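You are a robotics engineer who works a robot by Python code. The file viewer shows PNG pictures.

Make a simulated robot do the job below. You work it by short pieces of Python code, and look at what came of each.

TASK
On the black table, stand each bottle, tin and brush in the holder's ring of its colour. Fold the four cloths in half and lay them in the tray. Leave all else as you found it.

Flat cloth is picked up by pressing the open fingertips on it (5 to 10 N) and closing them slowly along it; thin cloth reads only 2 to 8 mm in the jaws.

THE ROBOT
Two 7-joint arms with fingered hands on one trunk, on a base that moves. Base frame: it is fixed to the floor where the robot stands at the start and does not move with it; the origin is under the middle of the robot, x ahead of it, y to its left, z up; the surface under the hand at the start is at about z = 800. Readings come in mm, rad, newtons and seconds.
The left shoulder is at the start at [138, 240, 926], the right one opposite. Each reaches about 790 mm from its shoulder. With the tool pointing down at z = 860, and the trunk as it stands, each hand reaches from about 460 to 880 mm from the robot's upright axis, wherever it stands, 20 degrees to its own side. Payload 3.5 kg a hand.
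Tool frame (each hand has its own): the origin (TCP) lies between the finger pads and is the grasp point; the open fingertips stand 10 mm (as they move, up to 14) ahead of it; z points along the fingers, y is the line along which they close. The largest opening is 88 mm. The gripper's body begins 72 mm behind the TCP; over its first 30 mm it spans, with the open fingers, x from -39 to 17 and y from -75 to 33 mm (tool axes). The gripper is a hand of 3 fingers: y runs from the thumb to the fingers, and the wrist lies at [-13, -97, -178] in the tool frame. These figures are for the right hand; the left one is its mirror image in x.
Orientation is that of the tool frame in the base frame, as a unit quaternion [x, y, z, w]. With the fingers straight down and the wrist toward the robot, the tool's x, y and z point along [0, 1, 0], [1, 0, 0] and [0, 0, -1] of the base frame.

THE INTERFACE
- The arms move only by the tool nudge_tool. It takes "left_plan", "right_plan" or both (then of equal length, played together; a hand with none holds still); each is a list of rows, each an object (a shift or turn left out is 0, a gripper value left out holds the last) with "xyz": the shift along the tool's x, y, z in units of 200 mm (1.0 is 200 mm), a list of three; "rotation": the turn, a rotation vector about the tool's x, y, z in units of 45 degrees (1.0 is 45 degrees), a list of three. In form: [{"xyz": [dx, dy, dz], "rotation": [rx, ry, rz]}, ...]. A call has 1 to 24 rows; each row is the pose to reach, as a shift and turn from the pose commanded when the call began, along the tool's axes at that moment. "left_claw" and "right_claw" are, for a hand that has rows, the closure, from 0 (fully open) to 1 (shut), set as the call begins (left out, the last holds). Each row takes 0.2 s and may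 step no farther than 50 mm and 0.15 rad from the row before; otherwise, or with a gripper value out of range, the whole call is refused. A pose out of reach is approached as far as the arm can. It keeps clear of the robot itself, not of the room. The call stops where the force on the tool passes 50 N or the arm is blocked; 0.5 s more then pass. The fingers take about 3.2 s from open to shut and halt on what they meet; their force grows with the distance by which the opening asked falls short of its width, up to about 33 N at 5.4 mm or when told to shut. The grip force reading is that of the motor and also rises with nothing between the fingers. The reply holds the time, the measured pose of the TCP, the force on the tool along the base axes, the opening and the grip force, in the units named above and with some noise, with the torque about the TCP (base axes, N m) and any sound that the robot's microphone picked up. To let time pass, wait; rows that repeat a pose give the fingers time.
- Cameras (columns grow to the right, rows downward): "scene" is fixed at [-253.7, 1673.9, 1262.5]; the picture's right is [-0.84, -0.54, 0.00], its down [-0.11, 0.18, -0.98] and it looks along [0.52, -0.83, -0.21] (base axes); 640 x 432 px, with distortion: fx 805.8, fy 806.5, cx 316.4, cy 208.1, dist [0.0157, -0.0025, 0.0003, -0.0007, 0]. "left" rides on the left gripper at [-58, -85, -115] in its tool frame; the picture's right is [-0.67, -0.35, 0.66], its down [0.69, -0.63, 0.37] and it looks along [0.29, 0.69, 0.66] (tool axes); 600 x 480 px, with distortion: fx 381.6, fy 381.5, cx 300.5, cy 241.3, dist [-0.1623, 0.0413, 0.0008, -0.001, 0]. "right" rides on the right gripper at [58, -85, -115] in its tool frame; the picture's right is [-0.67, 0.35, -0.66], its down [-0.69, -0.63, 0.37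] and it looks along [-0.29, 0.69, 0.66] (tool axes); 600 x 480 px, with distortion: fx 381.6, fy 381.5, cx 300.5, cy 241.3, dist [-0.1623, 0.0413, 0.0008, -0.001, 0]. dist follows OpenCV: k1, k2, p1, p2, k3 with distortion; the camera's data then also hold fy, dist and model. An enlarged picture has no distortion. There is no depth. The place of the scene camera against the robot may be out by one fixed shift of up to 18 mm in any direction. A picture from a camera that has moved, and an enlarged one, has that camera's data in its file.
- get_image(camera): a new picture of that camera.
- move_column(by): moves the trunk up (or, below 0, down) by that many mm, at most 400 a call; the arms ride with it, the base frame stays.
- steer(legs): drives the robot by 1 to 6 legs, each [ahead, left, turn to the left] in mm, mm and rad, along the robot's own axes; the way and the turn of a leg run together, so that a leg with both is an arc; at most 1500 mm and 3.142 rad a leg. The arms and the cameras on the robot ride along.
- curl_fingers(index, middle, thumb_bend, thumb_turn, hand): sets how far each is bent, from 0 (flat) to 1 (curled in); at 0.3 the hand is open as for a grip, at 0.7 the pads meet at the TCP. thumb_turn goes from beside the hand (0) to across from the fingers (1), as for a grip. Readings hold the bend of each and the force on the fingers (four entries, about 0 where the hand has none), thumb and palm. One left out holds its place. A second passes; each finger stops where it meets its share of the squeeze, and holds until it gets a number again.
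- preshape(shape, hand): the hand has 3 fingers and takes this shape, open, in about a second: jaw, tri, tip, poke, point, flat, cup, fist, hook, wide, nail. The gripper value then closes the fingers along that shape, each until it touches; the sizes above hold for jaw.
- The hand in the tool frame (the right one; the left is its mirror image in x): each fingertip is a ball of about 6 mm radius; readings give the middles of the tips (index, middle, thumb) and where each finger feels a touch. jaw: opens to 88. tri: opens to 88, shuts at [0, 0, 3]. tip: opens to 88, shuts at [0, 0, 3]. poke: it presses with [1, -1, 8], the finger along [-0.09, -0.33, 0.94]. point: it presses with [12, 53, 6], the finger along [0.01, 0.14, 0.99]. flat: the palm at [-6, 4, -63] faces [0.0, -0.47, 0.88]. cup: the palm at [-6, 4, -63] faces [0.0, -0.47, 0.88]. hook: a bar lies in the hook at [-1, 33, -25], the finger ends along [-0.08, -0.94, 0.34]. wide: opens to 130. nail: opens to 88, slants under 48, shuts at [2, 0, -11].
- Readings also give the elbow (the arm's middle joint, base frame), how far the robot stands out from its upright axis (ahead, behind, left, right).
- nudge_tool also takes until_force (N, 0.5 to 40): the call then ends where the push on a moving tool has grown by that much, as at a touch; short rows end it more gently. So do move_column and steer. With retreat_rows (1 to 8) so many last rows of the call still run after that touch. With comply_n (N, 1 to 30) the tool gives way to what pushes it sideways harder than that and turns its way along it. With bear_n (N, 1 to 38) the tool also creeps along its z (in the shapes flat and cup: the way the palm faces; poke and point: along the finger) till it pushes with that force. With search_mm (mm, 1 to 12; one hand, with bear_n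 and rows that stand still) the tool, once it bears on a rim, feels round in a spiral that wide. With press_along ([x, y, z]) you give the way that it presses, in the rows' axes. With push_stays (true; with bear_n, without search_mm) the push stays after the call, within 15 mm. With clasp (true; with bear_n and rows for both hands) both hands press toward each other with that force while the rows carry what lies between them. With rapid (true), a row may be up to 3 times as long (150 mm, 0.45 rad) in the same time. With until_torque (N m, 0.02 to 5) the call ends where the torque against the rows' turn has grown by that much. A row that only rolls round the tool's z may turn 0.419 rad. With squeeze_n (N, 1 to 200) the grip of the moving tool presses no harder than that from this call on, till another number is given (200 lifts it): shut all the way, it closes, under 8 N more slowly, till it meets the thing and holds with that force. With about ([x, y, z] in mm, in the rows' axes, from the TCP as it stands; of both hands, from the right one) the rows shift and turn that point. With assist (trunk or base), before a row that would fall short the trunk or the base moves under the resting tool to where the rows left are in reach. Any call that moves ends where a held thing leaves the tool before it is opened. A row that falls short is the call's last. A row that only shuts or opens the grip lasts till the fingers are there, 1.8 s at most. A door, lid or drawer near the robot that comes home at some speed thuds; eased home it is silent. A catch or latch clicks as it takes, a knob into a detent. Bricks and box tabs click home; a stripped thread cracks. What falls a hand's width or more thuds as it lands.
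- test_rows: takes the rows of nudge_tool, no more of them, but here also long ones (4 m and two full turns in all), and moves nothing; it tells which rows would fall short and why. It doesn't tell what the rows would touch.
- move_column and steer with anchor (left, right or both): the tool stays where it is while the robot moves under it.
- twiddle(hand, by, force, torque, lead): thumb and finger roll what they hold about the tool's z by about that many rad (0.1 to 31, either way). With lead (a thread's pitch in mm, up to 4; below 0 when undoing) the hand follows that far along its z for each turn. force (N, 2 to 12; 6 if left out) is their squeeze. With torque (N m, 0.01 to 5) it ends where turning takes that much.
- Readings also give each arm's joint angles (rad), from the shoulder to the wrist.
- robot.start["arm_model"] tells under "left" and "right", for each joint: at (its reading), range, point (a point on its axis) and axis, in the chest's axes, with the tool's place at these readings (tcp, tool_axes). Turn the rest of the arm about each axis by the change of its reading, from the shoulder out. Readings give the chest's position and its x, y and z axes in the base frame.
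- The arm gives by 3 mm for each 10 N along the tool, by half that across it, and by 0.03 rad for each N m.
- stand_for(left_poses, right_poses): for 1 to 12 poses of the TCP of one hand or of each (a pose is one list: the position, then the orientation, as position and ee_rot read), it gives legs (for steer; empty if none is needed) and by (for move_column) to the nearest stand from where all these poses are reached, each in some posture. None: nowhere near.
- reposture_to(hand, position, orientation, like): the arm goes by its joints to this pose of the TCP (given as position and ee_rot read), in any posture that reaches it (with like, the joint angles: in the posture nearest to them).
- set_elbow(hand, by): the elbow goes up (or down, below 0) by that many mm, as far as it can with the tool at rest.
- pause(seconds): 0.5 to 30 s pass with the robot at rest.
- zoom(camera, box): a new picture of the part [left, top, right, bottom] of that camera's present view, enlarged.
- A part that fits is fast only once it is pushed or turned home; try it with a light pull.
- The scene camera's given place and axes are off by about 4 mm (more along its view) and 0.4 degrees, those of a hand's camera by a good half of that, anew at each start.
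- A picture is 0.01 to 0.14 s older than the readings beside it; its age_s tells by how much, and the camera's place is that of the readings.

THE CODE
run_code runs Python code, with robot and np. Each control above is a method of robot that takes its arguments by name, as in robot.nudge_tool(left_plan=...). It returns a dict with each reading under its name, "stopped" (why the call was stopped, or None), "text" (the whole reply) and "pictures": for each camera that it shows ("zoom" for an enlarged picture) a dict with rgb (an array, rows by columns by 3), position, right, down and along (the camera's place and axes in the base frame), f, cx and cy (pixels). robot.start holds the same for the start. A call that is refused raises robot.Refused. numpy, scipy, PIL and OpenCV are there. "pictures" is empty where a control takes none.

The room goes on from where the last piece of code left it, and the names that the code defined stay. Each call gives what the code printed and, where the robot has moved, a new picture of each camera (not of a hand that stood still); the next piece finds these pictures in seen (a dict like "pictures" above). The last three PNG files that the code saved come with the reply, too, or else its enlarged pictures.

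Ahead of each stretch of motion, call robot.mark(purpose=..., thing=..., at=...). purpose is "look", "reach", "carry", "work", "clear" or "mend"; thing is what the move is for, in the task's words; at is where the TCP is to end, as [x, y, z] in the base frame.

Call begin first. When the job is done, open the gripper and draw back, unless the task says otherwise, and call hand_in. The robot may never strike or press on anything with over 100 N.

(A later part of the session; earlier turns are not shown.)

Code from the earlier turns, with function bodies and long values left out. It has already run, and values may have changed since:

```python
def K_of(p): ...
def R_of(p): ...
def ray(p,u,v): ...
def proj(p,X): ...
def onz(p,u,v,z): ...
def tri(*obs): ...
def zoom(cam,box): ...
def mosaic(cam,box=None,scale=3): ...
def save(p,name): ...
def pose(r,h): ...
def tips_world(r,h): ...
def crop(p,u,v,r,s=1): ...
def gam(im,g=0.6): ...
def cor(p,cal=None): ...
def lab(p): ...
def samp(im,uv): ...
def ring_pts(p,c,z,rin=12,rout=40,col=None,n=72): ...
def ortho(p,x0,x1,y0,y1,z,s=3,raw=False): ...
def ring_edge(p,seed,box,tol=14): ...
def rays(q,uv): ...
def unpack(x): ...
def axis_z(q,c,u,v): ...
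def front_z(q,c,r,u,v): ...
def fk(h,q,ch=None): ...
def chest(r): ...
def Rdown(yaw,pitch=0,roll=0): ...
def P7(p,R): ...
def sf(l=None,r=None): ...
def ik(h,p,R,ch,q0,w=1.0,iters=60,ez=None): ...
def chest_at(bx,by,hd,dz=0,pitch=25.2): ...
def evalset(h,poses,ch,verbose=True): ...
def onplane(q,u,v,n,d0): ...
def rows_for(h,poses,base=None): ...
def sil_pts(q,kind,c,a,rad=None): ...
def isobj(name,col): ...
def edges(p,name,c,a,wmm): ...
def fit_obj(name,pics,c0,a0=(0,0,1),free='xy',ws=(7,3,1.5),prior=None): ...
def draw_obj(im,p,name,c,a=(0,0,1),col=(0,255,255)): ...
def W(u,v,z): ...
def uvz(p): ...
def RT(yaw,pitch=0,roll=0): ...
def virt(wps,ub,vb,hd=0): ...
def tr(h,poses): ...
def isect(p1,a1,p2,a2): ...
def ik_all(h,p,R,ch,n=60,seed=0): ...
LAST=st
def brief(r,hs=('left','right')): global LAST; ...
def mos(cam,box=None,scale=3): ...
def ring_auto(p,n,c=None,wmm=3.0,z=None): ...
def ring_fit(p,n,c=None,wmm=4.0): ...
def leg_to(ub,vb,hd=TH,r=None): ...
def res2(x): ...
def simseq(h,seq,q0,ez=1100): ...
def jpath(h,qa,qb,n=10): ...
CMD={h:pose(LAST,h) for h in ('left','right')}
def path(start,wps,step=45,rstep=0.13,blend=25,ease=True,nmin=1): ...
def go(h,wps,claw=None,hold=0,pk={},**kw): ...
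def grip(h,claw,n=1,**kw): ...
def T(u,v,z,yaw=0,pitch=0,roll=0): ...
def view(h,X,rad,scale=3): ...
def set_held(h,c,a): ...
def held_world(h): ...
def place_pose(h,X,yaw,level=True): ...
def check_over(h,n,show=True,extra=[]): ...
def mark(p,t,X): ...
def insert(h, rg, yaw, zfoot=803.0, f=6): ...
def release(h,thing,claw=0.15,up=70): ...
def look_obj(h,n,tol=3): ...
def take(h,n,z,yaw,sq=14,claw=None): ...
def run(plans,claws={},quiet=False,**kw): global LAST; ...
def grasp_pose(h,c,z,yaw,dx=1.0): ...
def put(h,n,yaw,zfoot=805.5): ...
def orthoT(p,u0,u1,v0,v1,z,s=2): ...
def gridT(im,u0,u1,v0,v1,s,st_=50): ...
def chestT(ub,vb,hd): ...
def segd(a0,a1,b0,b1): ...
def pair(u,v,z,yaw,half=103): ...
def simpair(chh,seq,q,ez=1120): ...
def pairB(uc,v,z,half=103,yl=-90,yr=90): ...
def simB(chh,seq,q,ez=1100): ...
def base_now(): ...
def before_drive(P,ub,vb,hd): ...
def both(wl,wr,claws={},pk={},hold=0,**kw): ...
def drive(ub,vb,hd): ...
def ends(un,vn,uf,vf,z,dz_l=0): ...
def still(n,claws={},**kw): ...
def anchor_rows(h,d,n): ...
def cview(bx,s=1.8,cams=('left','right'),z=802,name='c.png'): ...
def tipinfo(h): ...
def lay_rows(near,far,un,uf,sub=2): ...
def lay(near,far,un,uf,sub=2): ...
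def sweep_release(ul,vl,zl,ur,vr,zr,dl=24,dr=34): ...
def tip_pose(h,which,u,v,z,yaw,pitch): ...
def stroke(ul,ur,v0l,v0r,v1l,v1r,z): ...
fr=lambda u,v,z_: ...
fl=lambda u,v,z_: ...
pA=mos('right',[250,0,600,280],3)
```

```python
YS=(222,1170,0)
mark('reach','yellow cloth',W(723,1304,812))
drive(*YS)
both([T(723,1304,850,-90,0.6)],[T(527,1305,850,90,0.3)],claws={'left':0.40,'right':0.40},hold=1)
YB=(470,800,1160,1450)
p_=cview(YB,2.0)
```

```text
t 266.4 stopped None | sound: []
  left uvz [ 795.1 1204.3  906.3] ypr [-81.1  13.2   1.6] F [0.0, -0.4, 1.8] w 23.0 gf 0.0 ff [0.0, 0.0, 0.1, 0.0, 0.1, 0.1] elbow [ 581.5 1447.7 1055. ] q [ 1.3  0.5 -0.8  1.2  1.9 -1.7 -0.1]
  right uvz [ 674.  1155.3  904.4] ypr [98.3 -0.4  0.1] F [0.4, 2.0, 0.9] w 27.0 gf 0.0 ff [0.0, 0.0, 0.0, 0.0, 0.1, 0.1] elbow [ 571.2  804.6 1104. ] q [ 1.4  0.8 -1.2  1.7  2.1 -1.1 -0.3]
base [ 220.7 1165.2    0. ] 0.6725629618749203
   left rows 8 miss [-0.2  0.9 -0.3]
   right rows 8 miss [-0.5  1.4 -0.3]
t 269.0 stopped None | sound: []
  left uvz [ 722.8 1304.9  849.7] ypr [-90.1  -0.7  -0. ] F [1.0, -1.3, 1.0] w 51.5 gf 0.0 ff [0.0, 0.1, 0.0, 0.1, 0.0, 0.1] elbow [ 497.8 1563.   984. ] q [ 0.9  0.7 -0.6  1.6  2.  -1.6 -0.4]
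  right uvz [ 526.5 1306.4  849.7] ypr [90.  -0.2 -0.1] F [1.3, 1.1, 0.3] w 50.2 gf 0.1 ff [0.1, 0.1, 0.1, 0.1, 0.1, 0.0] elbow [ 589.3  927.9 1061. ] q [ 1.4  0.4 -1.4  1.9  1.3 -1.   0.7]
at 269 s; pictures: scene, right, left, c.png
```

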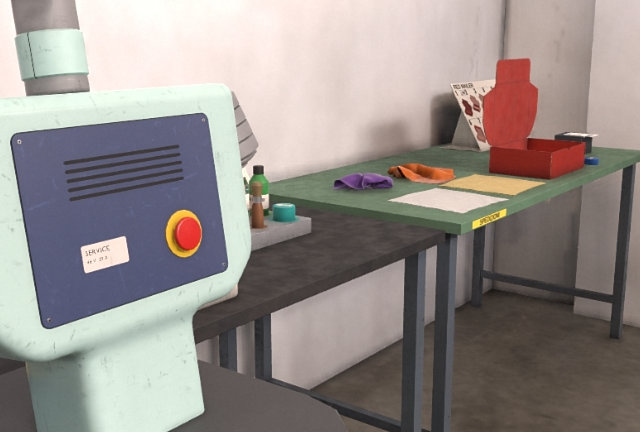

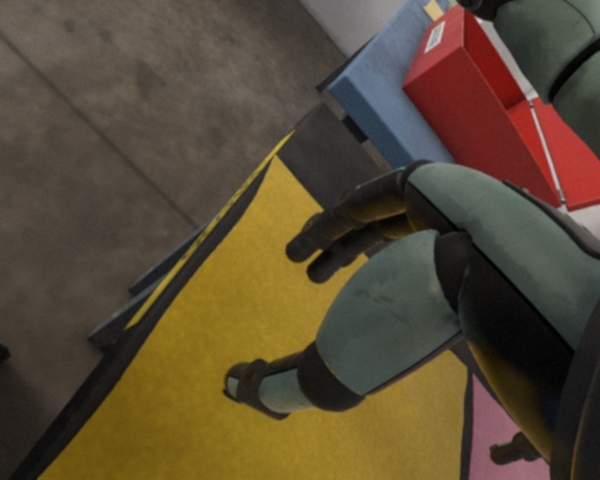

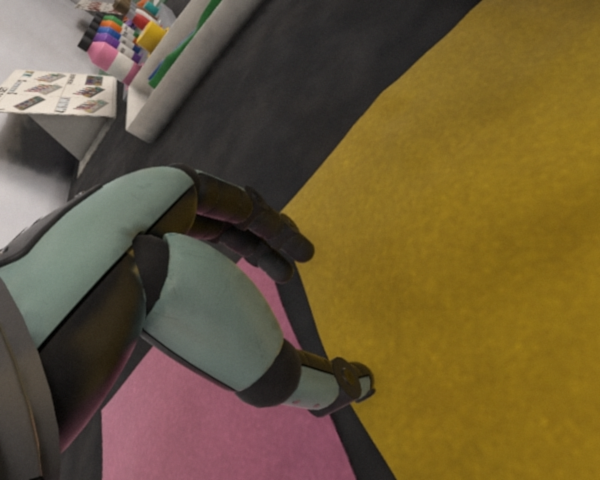

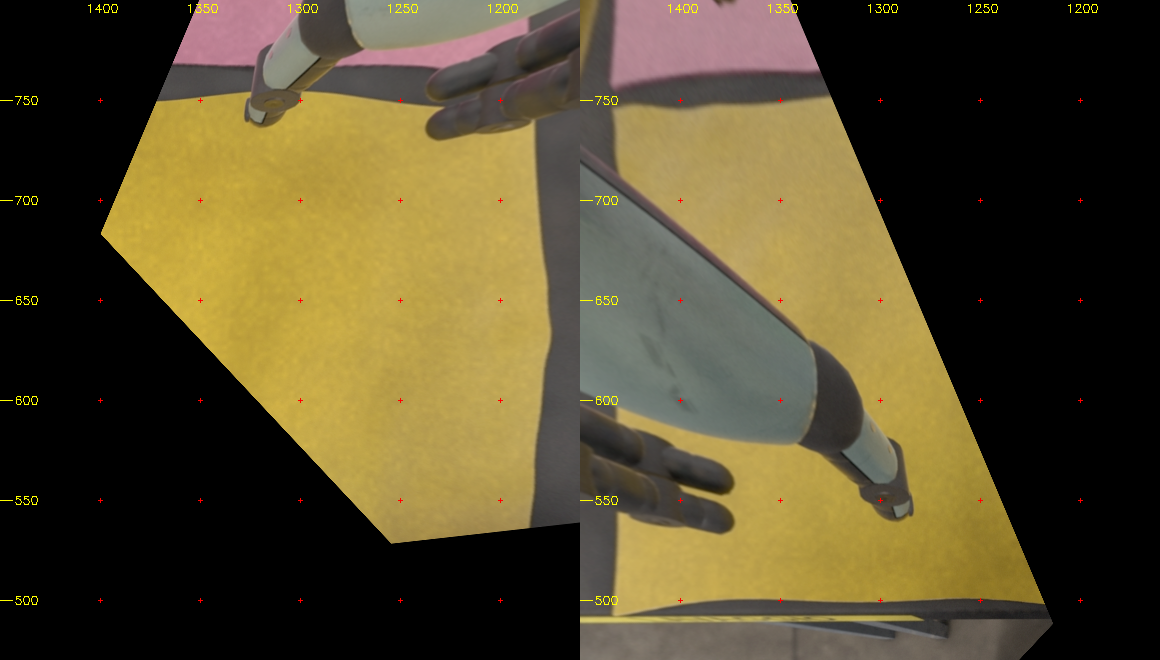

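```python
both([T(724,1306.5,813,-90,0.6)],[T(526,1306.5,813,90,0.3)],claws={'left':0.38,'right':0.38},pk=dict(step=20),quiet=True)
mark('work','yellow cloth',W(724,1306.5,811))
still(5,{'left':0.38,'right':0.38},bear_n=8)
tipinfo('left');tipinfo('right')
p0=cview(YB,2.0,name='b.png')
still(5,{'left':0.55,'right':0.55},bear_n=8,squeeze_n=18)
tipinfo('left');tipinfo('right')
p1=cview(YB,2.0)
```

```text
left rows 5 miss [ 0.4  0.3 -2.2]
   right rows 5 miss [-0.3  1.5 -2.4]
t 271.8 stopped None | sound: []
  left uvz [ 724.4 1306.8  810.8] ypr [-90.1  -0.6   0.1] F [0.5, -2.2, 8.0] w 53.0 gf 0.1 ff [0.0, 0.0, 0.0, 0.0, 0.1, 0.1] elbow [ 489.7 1554.2  967. ] q [ 0.8  0.7 -0.6  1.5  1.9 -1.6 -0.5]
  right uvz [ 525.7 1308.   810.6] ypr [90.1 -0.3 -0.2] F [1.3, -1.8, 9.5] w 53.8 gf 10.9 ff [0.1, 0.1, 0.1, 0.0, 0.0, 0.1] elbow [ 580.1  929.  1033. ] q [ 1.3  0.3 -1.5  1.9  1.2 -1.   0.6]
   left tips [[-5.8, 33.0, 2.4], [9.0, 32.7, 2.8], [-0.3, -33.9, 2.5]] [[718.6, 1273.8, 808.7], [733.4, 1274.1, 808.3], [724.2, 1340.7, 808.0]]
   right tips [[5.5, 31.6, 4.7], [-9.8, 31.8, 2.0], [0.3, -33.6, 2.1]] [[520.1, 1339.7, 806.1], [535.4, 1339.9, 808.8], [525.4, 1274.5, 808.3]]
   left rows 5 miss [-0.4 -0.8 -0.8]
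   right rows 5 miss [-0.1  0.2 -0.2]
t 274.7 stopped None | sound: []
  left uvz [ 724. 1306.  810.] ypr [-90.1  -1.    0.1] F [0.0, -4.7, 8.5] w 19.8 gf 1.3 ff [0.0, 0.0, 0.1, 0.1, 0.0, 0.0] elbow [ 489.7 1554.2  966. ] q [ 0.8  0.7 -0.6  1.5  1.9 -1.6 -0.5]
  right uvz [ 525.5 1308.2  810.4] ypr [90.  -0.2 -0.2] F [1.2, 3.2, 7.5] w 41.2 gf 10.2 ff [0.2, 0.1, 0.1, 0.0, 0.0, 0.1] elbow [ 580.1  929.  1033. ] q [ 1.3  0.3 -1.5  1.9  1.2 -1.   0.6]
   left tips [[-5.0, 10.3, 2.1], [8.7, 16.1, 1.9], [-1.4, -11.8, 0.9]] [[719.0, 1295.7, 808.1], [732.7, 1289.8, 808.4], [722.6, 1317.8, 808.9]]
   right tips [[5.3, 23.4, 2.3], [-10.1, 25.9, 3.1], [-0.3, -27.6, 2.2]] [[520.3, 1331.6, 808.2], [535.7, 1334.1, 807.4], [525.8, 1280.6, 808.1]]
at 275 s; pictures: scene, right, left, b.png, c.png
```

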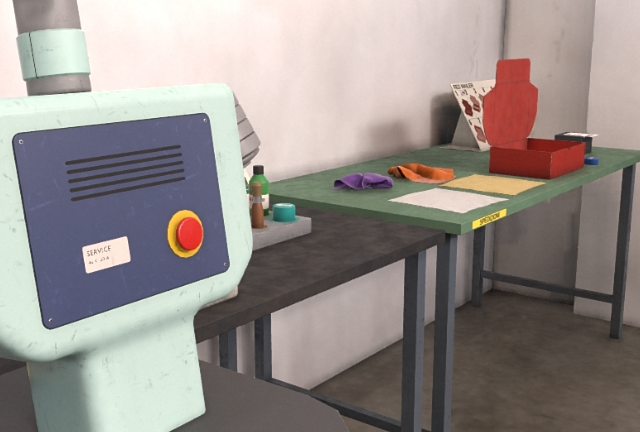

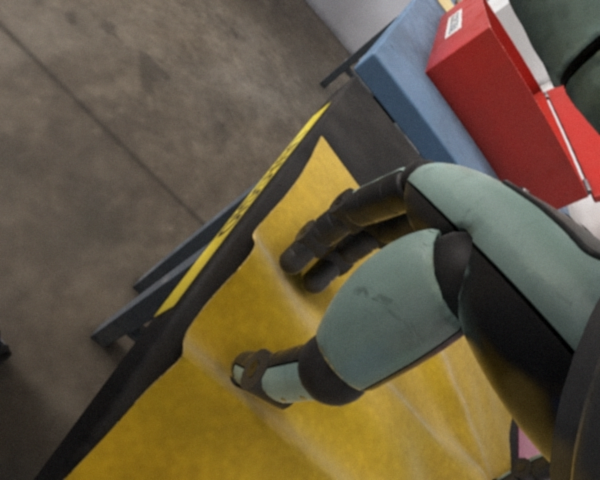

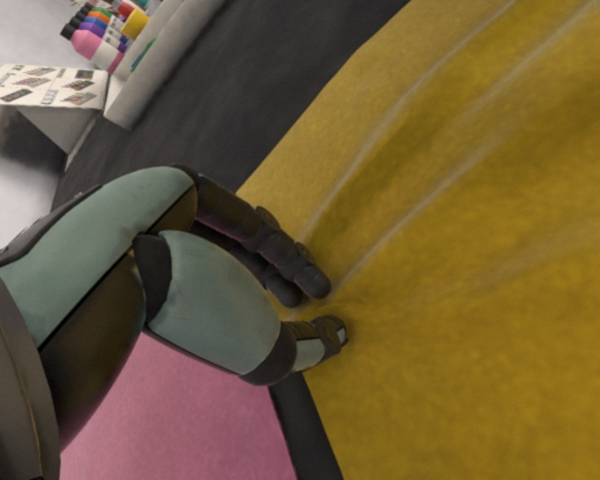

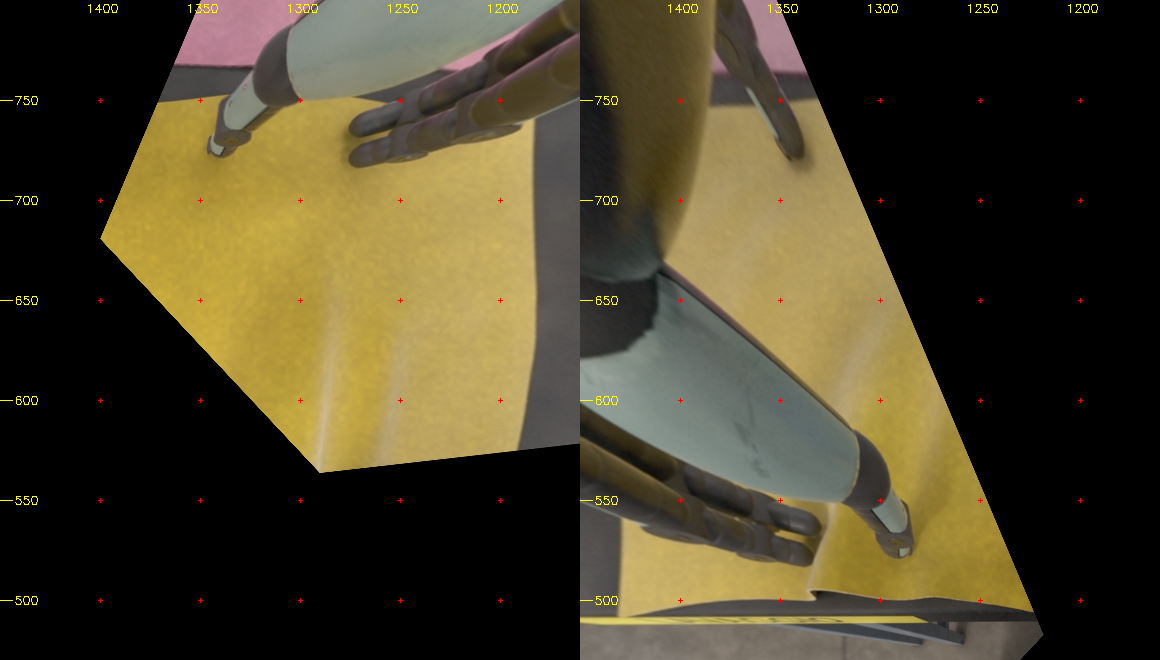

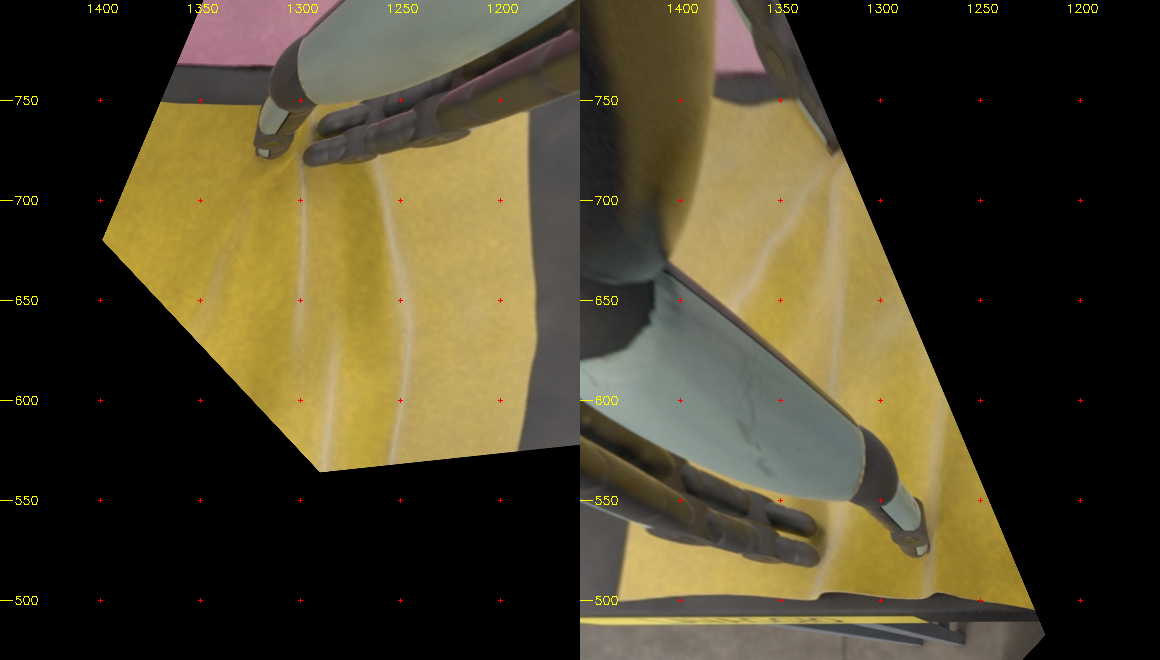

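```python
a=mos('left',[190,150,450,420],4); b=mos('right',[130,150,400,440],4)
save(gam(a['rgb'],0.8),'b.png'); save(gam(b['rgb'],0.8),'c.png')
c=mos('right',[420,330,600,480],5); save(gam(c['rgb'],0.8),'d.png')
```

```text
at 275 s; pictures: b.png, c.png, d.png
```

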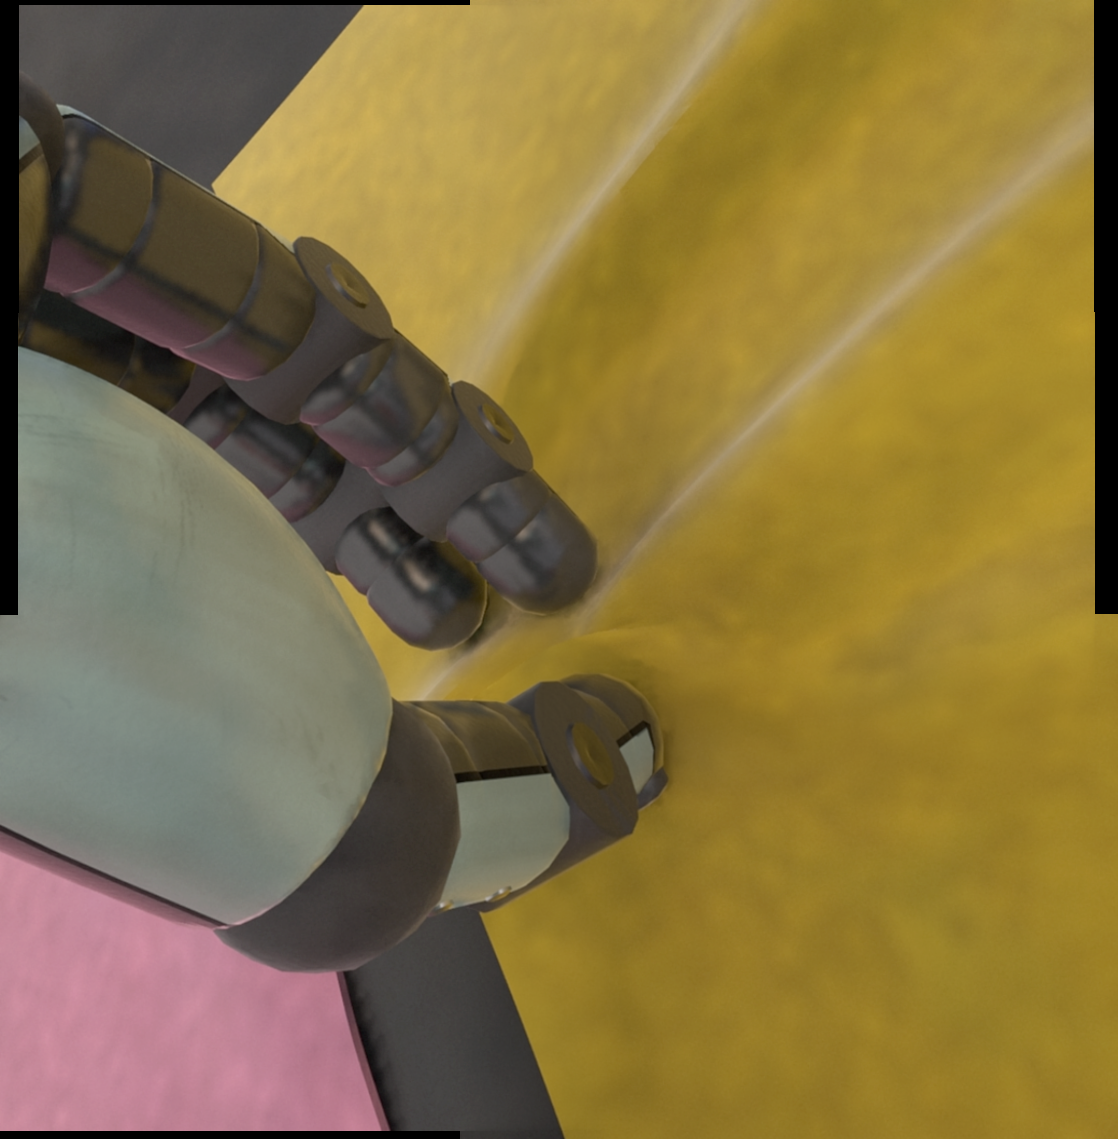

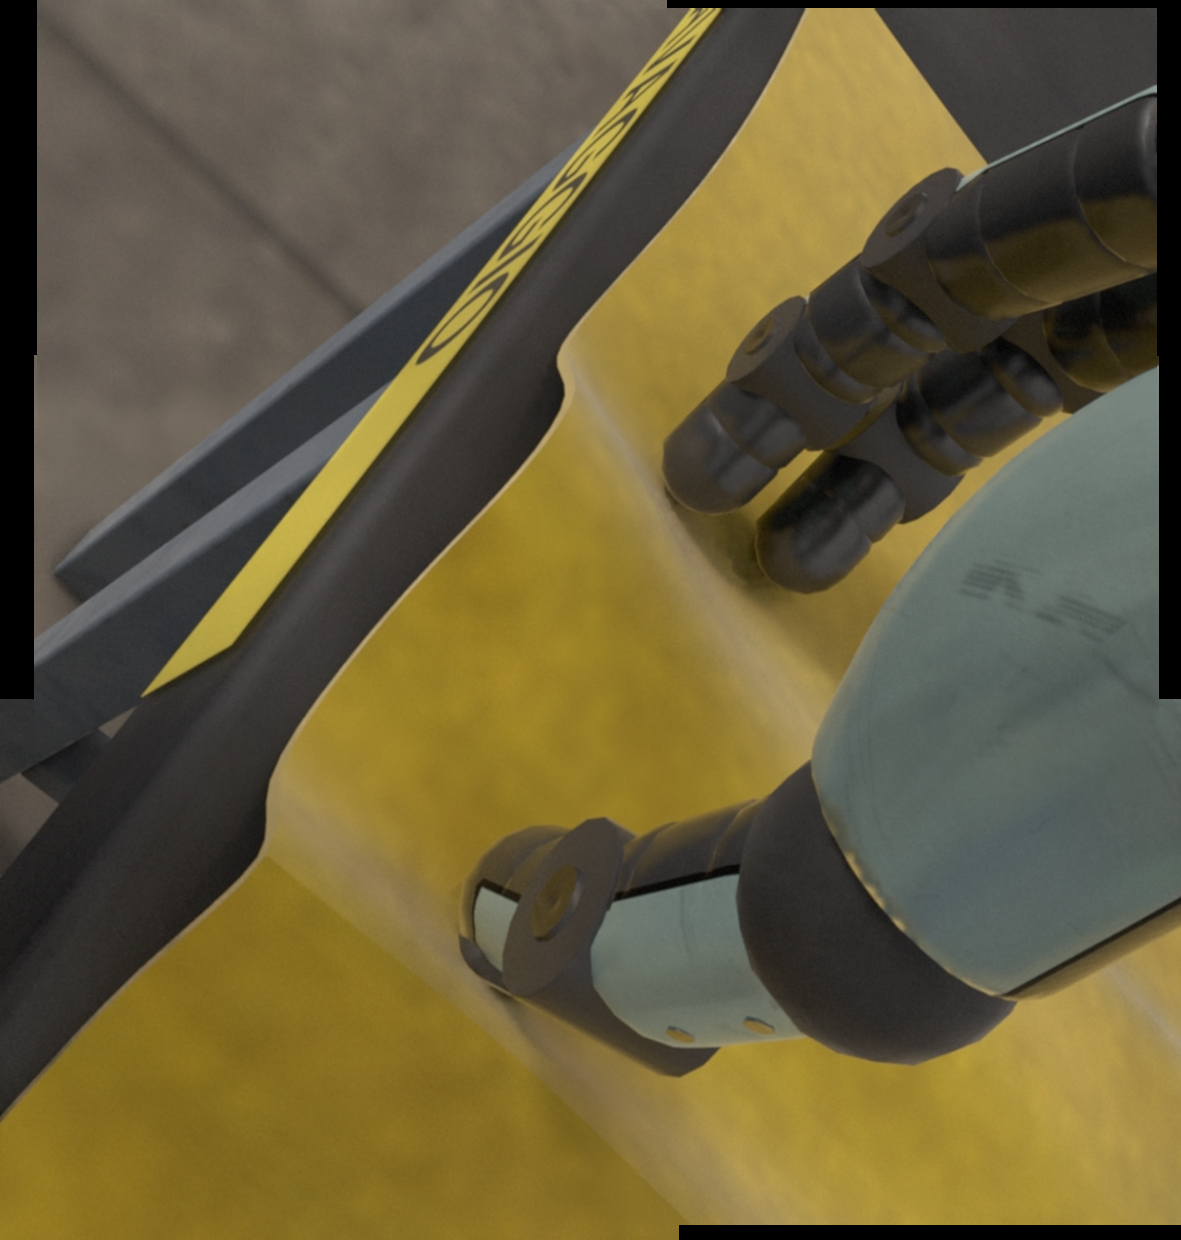

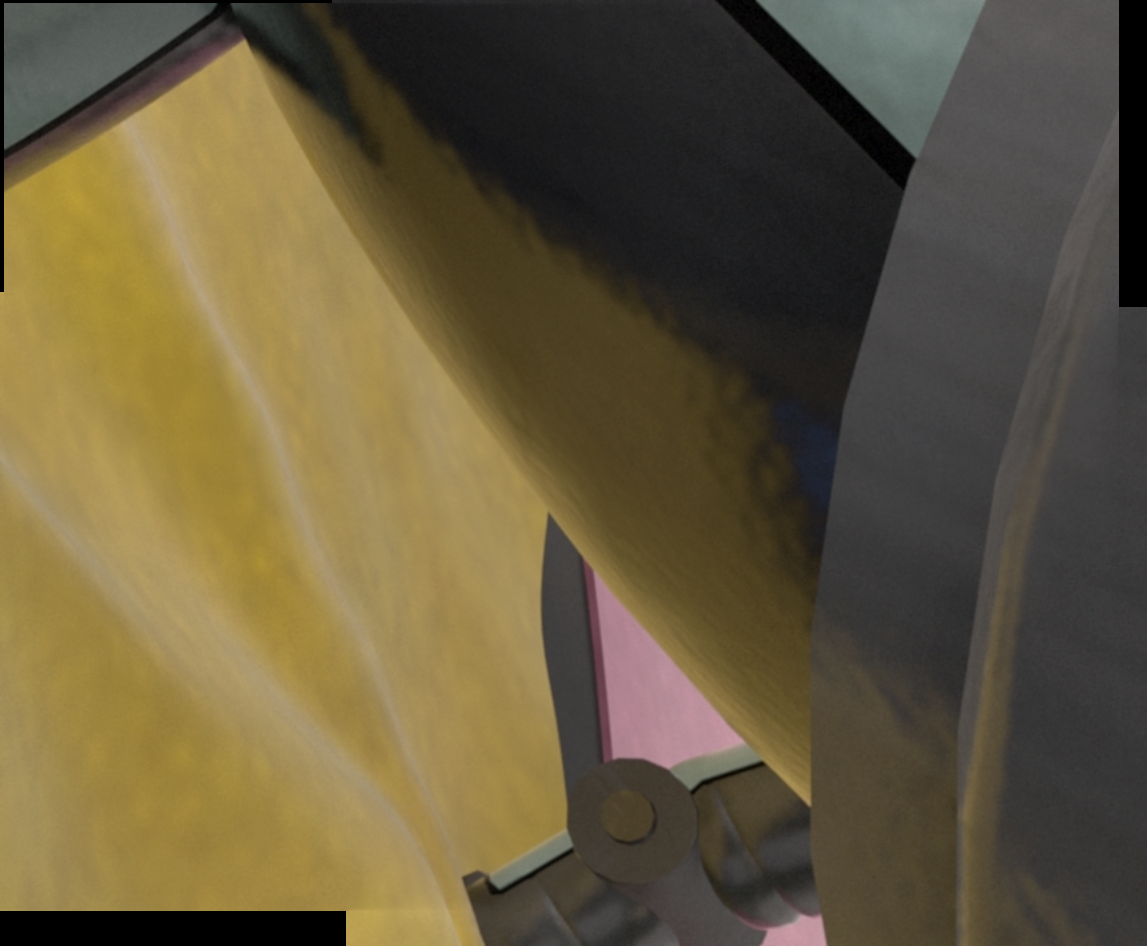

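```python
import cv2
from scipy.ndimage import gaussian_filter as gfil
def hp(p,bx,s=3,z=803):
    o=np.asarray(orthoT(p,*bx,z,s)).astype(float)[...,:2].mean(2); return (gfil(o,1.5)-gfil(o,9)).astype(np.float32)
def flow(pa,pb,pts,bx,s=3,half=13,rng=32):
    A=hp(pa,bx,s);B=hp(pb,bx,s)
    for u,v in pts:
        r=int((bx[1]-u)*s); c=int((bx[3]-v)*s); h=half*s; g=rng*s; gu=12*s
        t=A[r-h:r+h,c-h:c+h]; r0=max(0,r-h-gu);c0=max(0,c-h-g); S=B[r0:r+h+gu,c0:c+h+g]
        m=cv2.matchTemplate(S,t,cv2.TM_CCOEFF_NORMED); i,j=np.unravel_index(m.argmax(),m.shape)
        print((u,v),'du %.1f dv %.1f q %.2f'%(-(r0+i-(r-h))/s,-(c0+j-(c-h))/s,m.max()))
flow(p0[0],p1[0],[(720,1368),(700,1365),(700,1345),(680,1360),(660,1350),(690,1320),(700,1285),(695,1230),(695,1205),(650,1215),(600,1220)],YB)
print('right');flow(p0[1],p1[1],[(520,1400),(520,1375),(525,1245),(525,1305),(720,1360),(560,1265)],YB)
```

```text
(720, 1368) du -3.0 dv 0.0 q 0.96
(700, 1365) du -0.7 dv -22.7 q 0.44
(700, 1345) du 0.3 dv -19.3 q 0.29
(680, 1360) du 0.3 dv -17.0 q 0.36
(660, 1350) du 0.0 dv -11.0 q 0.36
(690, 1320) du 1.7 dv -15.3 q 0.35
(700, 1285) du 0.3 dv -3.7 q 0.53
(695, 1230) du 0.7 dv 1.7 q 0.94
(695, 1205) du 1.0 dv 1.7 q 0.92
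(650, 1215) du 1.0 dv 0.3 q 0.90
(600, 1220) du 1.3 dv -0.3 q 0.93
right
(520, 1400) du -0.7 dv -1.0 q 0.97
(520, 1375) du -0.7 dv -2.3 q 0.97
(525, 1245) du 0.7 dv -0.7 q 0.99
(525, 1305) du 0.3 dv -7.3 q 0.85
(720, 1360) du -2.3 dv -24.3 q 0.80
(560, 1265) du -12.0 dv -6.0 q 0.96
at 275 s; pictures: none, as the robot has not moved
```

```python
print({k:LAST[k] for k in LAST if 'torque' in k})
mark('mend','yellow cloth',W(724,1297,811))
ps=[T(724,1304,812.5,-90,0.6),T(724,1300,816,-90,0.3),T(724,1297,817,-90,-0.3),T(724,1297,816,-90,-0.3),T(724,1297,813.5,-90,-0.3)]
run({'left':ps},{'left':0.55})
print({k:LAST[k] for k in LAST if 'torque' in k})
tipinfo('left');tipinfo('right')
p2=cview(YB,2.0)
flow(p0[0],p2[0],[(700,1365),(700,1345),(695,1230),(695,1205)],YB)
flow(p0[1],p2[1],[(520,1400),(525,1245),(525,1305),(720,1360)],YB)
```

```text
{'left_wrist_torque': [0.13, 0.06, -0.19], 'right_wrist_torque': [-0.08, 0.04, 0.06]}
   left rows 5 miss [-0.   1.  -2.7]
t 276.5 stopped stopped in row 5 (left hand): the held thing left the tool; the commanded pose is now the measured one | sound: []
  left uvz [ 724.  1298.   810.8] ypr [-90.    0.2  -0.2] F [-0.6, 0.6, 4.0] w 46.5 gf 0.0 ff [0.1, 0.0, 0.1, 0.1, 0.0, 0.0] elbow [ 494.1 1549.6  968. ] q [ 0.8  0.7 -0.6  1.5  1.9 -1.6 -0.5]
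{'left_wrist_torque': [0.22, -0.13, 0.01], 'right_wrist_torque': [0.02, 0.16, 0.06]}
   left tips [[-4.3, 28.1, 2.9], [8.4, 28.8, 2.5], [0.2, -32.0, 2.4]] [[719.7, 1270.0, 807.8], [732.4, 1269.3, 808.2], [724.2, 1330.1, 808.5]]
   right tips [[5.0, 18.1, 3.1], [-10.5, 19.1, 3.4], [-0.2, -17.8, 2.5]] [[520.6, 1327.3, 807.6], [536.1, 1328.3, 807.4], [525.9, 1291.4, 808.0]]
(700, 1365) du -0.7 dv -17.0 q 0.65
(700, 1345) du 0.0 dv -16.7 q 0.58
(695, 1230) du 0.3 dv 1.0 q 0.68
(695, 1205) du 1.0 dv 1.3 q 0.93
(520, 1400) du -0.3 dv -6.7 q 0.97
(525, 1245) du -0.3 dv 0.0 q 0.99
(525, 1305) du 0.7 dv 3.3 q 0.80
(720, 1360) du 0.7 dv -10.7 q 0.92
at 277 s; pictures: scene, right, left, c.png
```

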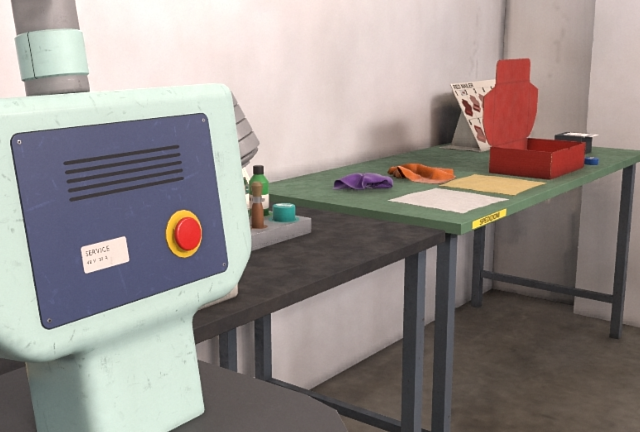

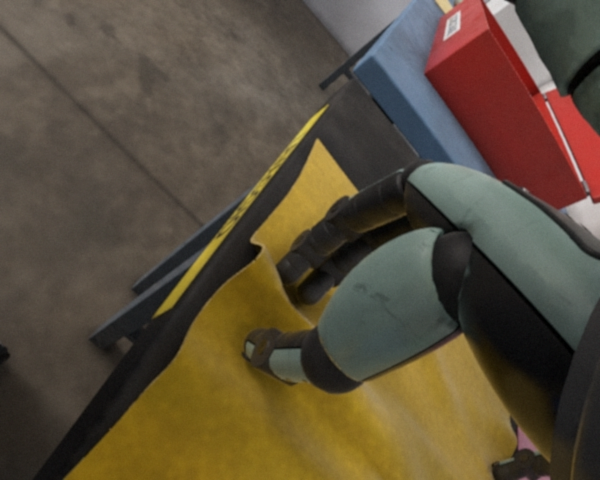

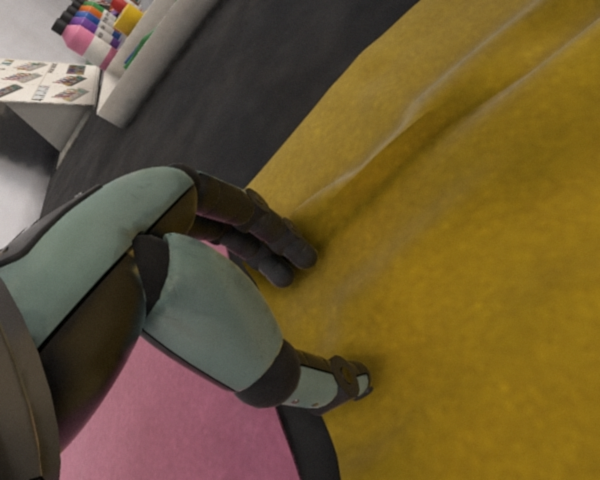

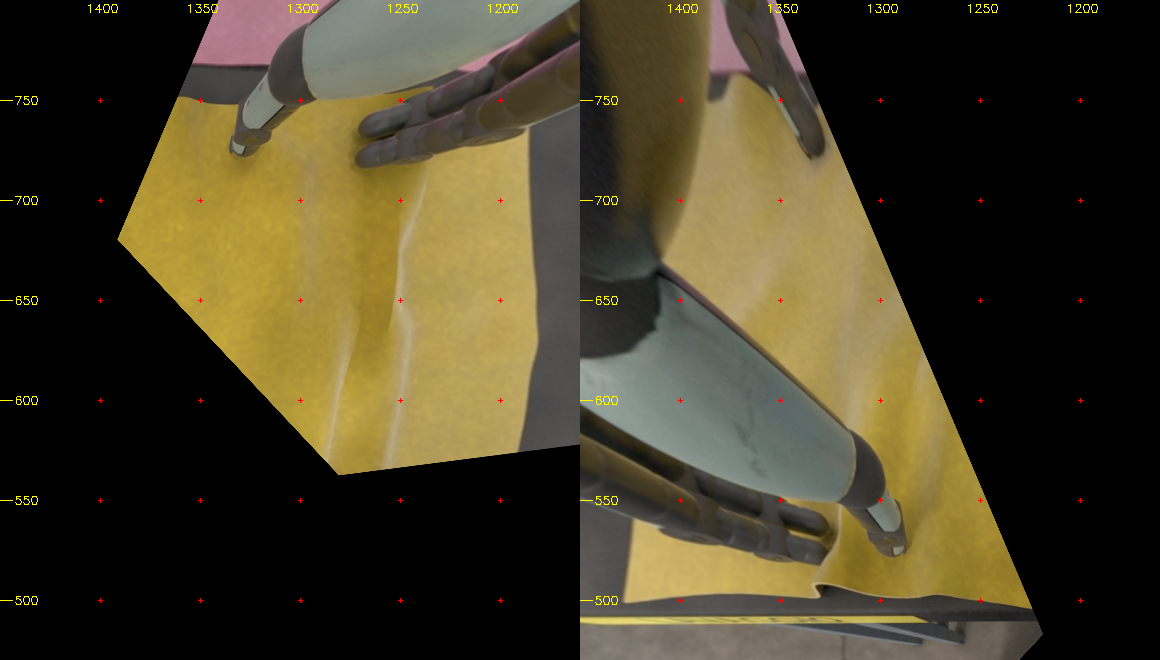

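```python
mark('work','yellow cloth',W(724,1298,810))
still(3,{'left':0.47,'right':0.71},bear_n=7,squeeze_n=16,quiet=True)
still(5,{'left':0.68,'right':0.82},bear_n=7,squeeze_n=16)
tipinfo('left');tipinfo('right')
p3=cview(YB,2.0)
flow(p0[0],p3[0],[(700,1365),(700,1345),(700,1300),(700,1285),(695,1230),(695,1205)],YB)
flow(p0[1],p3[1],[(520,1400),(525,1245),(525,1305),(720,1360)],YB)
```

```text
left rows 5 miss [-0.2 -1.9 -0.4]
   right rows 5 miss [ 0.2 -1.  -1.3]
t 280.4 stopped None | sound: []
  left uvz [ 723.5 1295.5  810.6] ypr [-90.1   0.   -0.1] F [0.4, -4.5, 8.4] w 17.3 gf 0.7 ff [0.1, 0.0, 0.1, 0.1, 0.0, 0.1] elbow [ 494.2 1548.6  966.9] q [ 0.8  0.7 -0.6  1.5  1.9 -1.6 -0.5]
  right uvz [ 526.  1308.4  809.4] ypr [90.1 -0.6 -0.3] F [2.2, 0.8, 7.7] w 10.4 gf 0.4 ff [0.0, 0.1, 0.1, 0.0, 0.0, 0.1] elbow [ 579.1  928.9 1031. ] q [ 1.3  0.3 -1.5  1.9  1.2 -1.   0.6]
   left tips [[-4.7, 9.4, 3.3], [9.2, 17.2, 2.9], [0.2, -11.7, 2.1]] [[718.8, 1286.1, 807.3], [732.7, 1278.3, 807.7], [723.8, 1307.2, 808.5]]
   right tips [[5.6, 7.2, 1.5], [-8.9, 10.3, 2.0], [0.1, -6.4, 1.1]] [[520.4, 1315.6, 808.0], [534.9, 1318.7, 807.5], [526.0, 1302.0, 808.2]]
(700, 1365) du -4.3 dv -12.3 q 0.17
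(700, 1345) du -1.0 dv -17.3 q 0.28
(700, 1300) du -0.7 dv -14.3 q 0.22
(700, 1285) du 0.0 dv -11.3 q 0.47
(695, 1230) du -1.0 dv 0.7 q 0.88
(695, 1205) du -1.0 dv 1.0 q 0.94
(520, 1400) du -1.0 dv -20.7 q 0.93
(525, 1245) du 9.7 dv 3.3 q 0.98
(525, 1305) du 4.7 dv 14.7 q 0.34
(720, 1360) du 6.0 dv -27.3 q 0.81
at 280 s; pictures: scene, right, left, c.png
```

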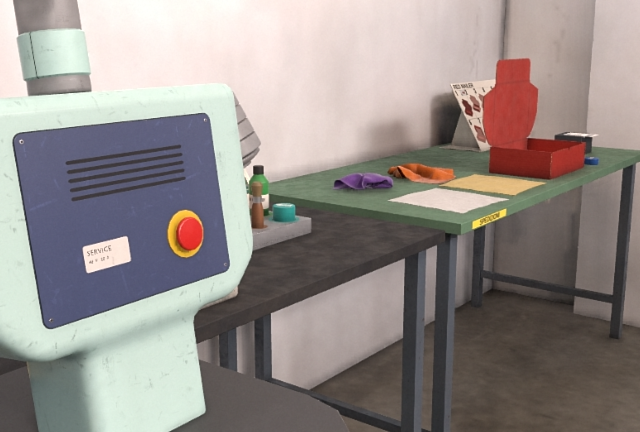

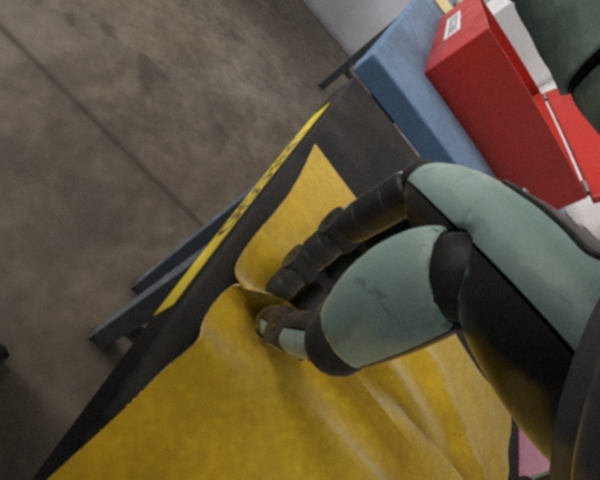

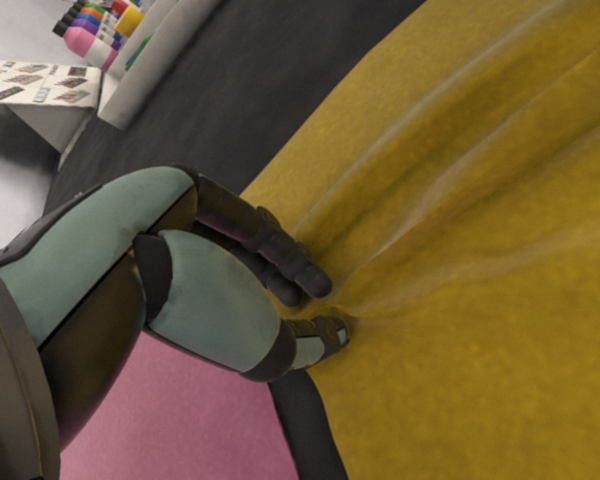

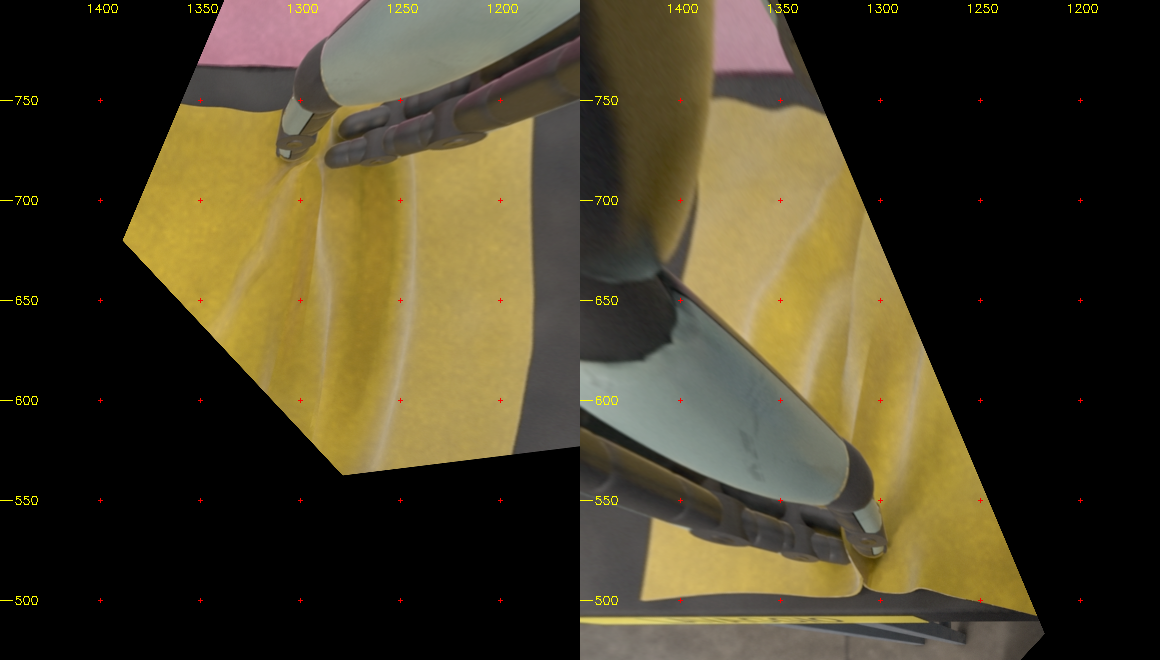

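```python
still(4,{'left':0.93,'right':0.93},bear_n=7,squeeze_n=14)
tipinfo('left');tipinfo('right')
mark('carry','yellow cloth',W(724,1300,853))
pl,Rl=CMD['left'];pr_,Rr=CMD['right']
ul,vl,_=uvz(pl);ur,vr,_=uvz(pr_)
dz=[0.5,3,8,16,28,42]
run({'left':[(pl+W(0,d/42*5,d)-W(0,0,0),Rl) for d in dz],'right':[(pr_+W(0,-d/42*5,d)-W(0,0,0),Rr) for d in dz]},{'left':1,'right':1},squeeze_n=13)
tipinfo('left');tipinfo('right')
p4=cview(YB,2.0)
```

```text
left rows 4 miss [ 0.3  1.  -0.9]
   right rows 4 miss [-0.1  0.5 -0.1]
t 281.9 stopped None | sound: []
  left uvz [ 723.8 1296.5  809.7] ypr [-90.1   0.1  -0.2] F [1.2, -2.0, 7.4] w 10.8 gf 13.8 ff [0.1, 0.1, 0.0, 0.0, 0.0, 0.1] elbow [ 494.2 1548.6  966.9] q [ 0.8  0.7 -0.6  1.5  1.9 -1.6 -0.5]
  right uvz [ 525.9 1308.9  809.3] ypr [90.1 -0.6 -0.1] F [2.8, 1.6, 7.0] w 6.7 gf 9.8 ff [0.0, 0.0, 0.1, 0.0, 0.1, 0.1] elbow [ 579.1  928.9 1031. ] q [ 1.3  0.3 -1.5  1.9  1.2 -1.   0.6]
   left tips [[-4.2, 5.9, 2.1], [9.0, 9.9, 1.6], [-0.9, -6.3, 0.6]] [[719.6, 1290.6, 807.6], [732.8, 1286.6, 808.0], [722.9, 1302.8, 809.1]]
   right tips [[4.3, 6.2, 2.3], [-8.9, 5.2, 1.6], [0.4, -4.9, 0.1]] [[521.6, 1315.1, 807.1], [534.8, 1314.1, 807.8], [525.5, 1304.0, 809.1]]
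   left rows 6 miss [-0.1  1.  -2.4]
   right rows 6 miss [-0.   0.1 -2.9]
t 283.6 stopped None | sound: []
  left uvz [ 723.7 1302.5  849.3] ypr [-90.    0.2  -0.2] F [-0.7, -2.5, -0.2] w 7.6 gf 13.2 ff [0.1, 0.0, 0.0, 0.1, 0.0, 0.1] elbow [ 501.  1561.3  988. ] q [ 0.9  0.7 -0.6  1.6  2.  -1.6 -0.4]
  right uvz [ 525.9 1303.9  848.4] ypr [90.1 -0.3 -0.2] F [0.0, 1.6, -1.2] w 0.9 gf 13.1 ff [0.1, 0.0, 0.1, 0.1, 0.0, 0.0] elbow [ 588.6  924.8 1059. ] q [ 1.4  0.4 -1.4  1.9  1.3 -1.   0.6]
   left tips [[-6.5, 6.0, 3.5], [9.7, 9.6, 1.0], [-1.2, -6.3, 0.8]] [[717.2, 1296.6, 845.8], [733.4, 1292.9, 848.2], [722.5, 1308.8, 848.5]]
   right tips [[3.4, 6.0, 3.3], [-10.4, 3.7, 1.6], [0.0, -4.1, 0.6]] [[522.5, 1310.0, 845.1], [536.3, 1307.7, 846.9], [525.9, 1299.8, 847.8]]
at 284 s; pictures: scene, right, left, c.png
```

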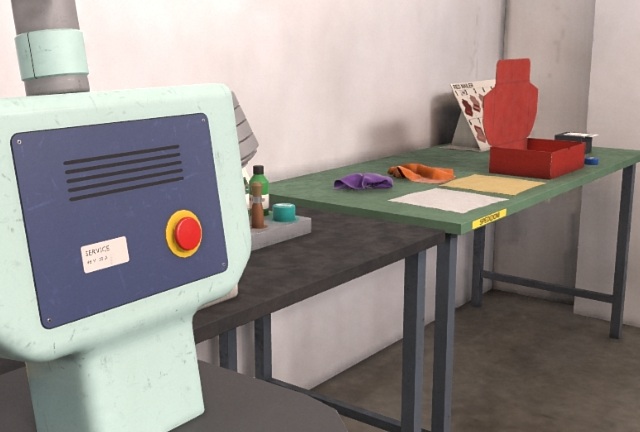

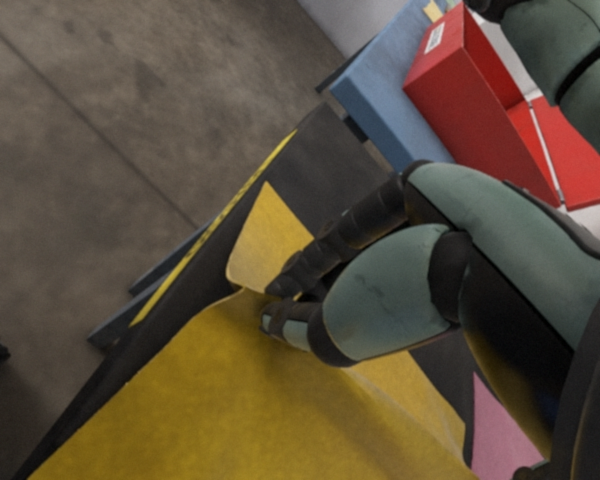

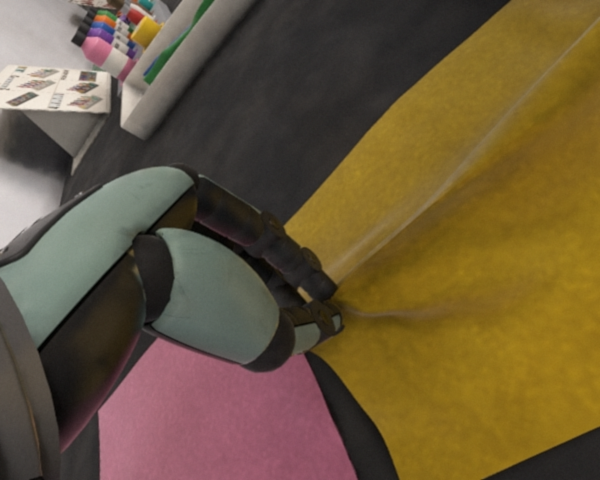

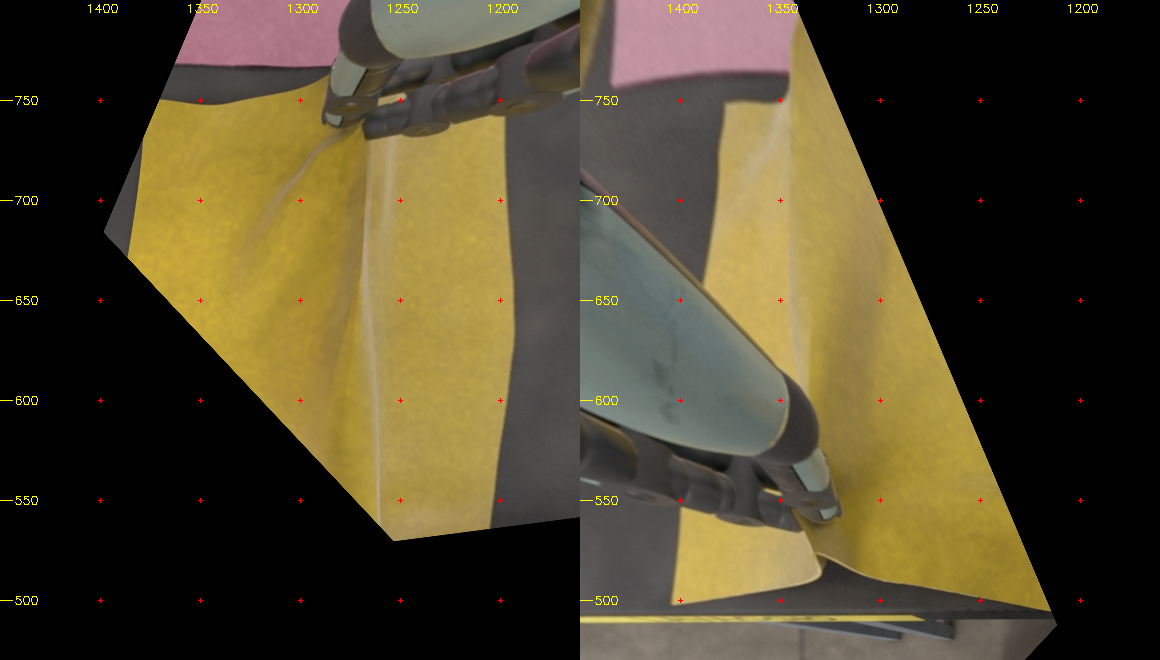

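```python
mark('mend','yellow cloth',W(723,1333,818))
both([T(723,1314,812,-90,0.3)],[T(526,1307,828,90,0.3)],pk=dict(step=15))
ps=[T(723,1314+d,z,-90,0.3) for d,z in [(1,811.5),(3,811.5),(6,811.5),(9,811.5),(12,811.5),(15,811.5),(18,811.5),(20,811.5),(21,812),(21,816),(20,824)]]
run({'left':ps},{'left':0.52})
tipinfo('left');tipinfo('right')
p5=cview(YB,2.0)
```

```text
left rows 5 miss [ 0.   0.1 -0.2]
   right rows 5 miss [-0.1 -0.5 -2.9]
t 285.2 stopped None | sound: []
  left uvz [ 723.  1314.1  811.8] ypr [-90.1  -0.3  -0. ] F [-2.0, -2.3, 8.8] w 7.6 gf 13.3 ff [0.0, 0.0, 0.0, 0.0, 0.1, 0.0] elbow [ 488.1 1560.1  970. ] q [ 0.8  0.7 -0.6  1.5  1.9 -1.6 -0.5]
  right uvz [ 525.9 1306.5  825.1] ypr [90.1 -0.3 -0.1] F [1.7, -0.1, 2.7] w 0.9 gf 13.0 ff [0.1, 0.0, 0.1, 0.0, 0.0, 0.1] elbow [ 583.3  927.3 1043. ] q [ 1.4  0.4 -1.5  1.9  1.2 -1.   0.6]
   left rows 11 miss [ 0.4  0.9 -2.7]
t 287.7 stopped None | sound: []
  left uvz [ 723.4 1334.9  821.3] ypr [-90.1  -0.3  -0. ] F [-0.1, -1.6, 1.0] w 43.1 gf 0.1 ff [0.1, 0.1, 0.0, 0.0, 0.1, 0.0] elbow [ 483.8 1572.7  978. ] q [ 0.8  0.8 -0.6  1.5  2.  -1.6 -0.5]
   left tips [[-4.7, 27.6, 2.2], [9.7, 26.4, 2.9], [0.3, -28.8, 2.3]] [[718.6, 1307.3, 819.3], [733.0, 1308.4, 818.6], [723.8, 1363.6, 818.8]]
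   right tips [[3.4, 6.0, 3.3], [-9.0, 4.2, 1.8], [0.0, -4.1, 0.6]] [[522.8, 1312.8, 821.9], [535.2, 1311.0, 823.5], [526.2, 1302.7, 824.6]]
at 288 s; pictures: scene, right, left, c.png
```

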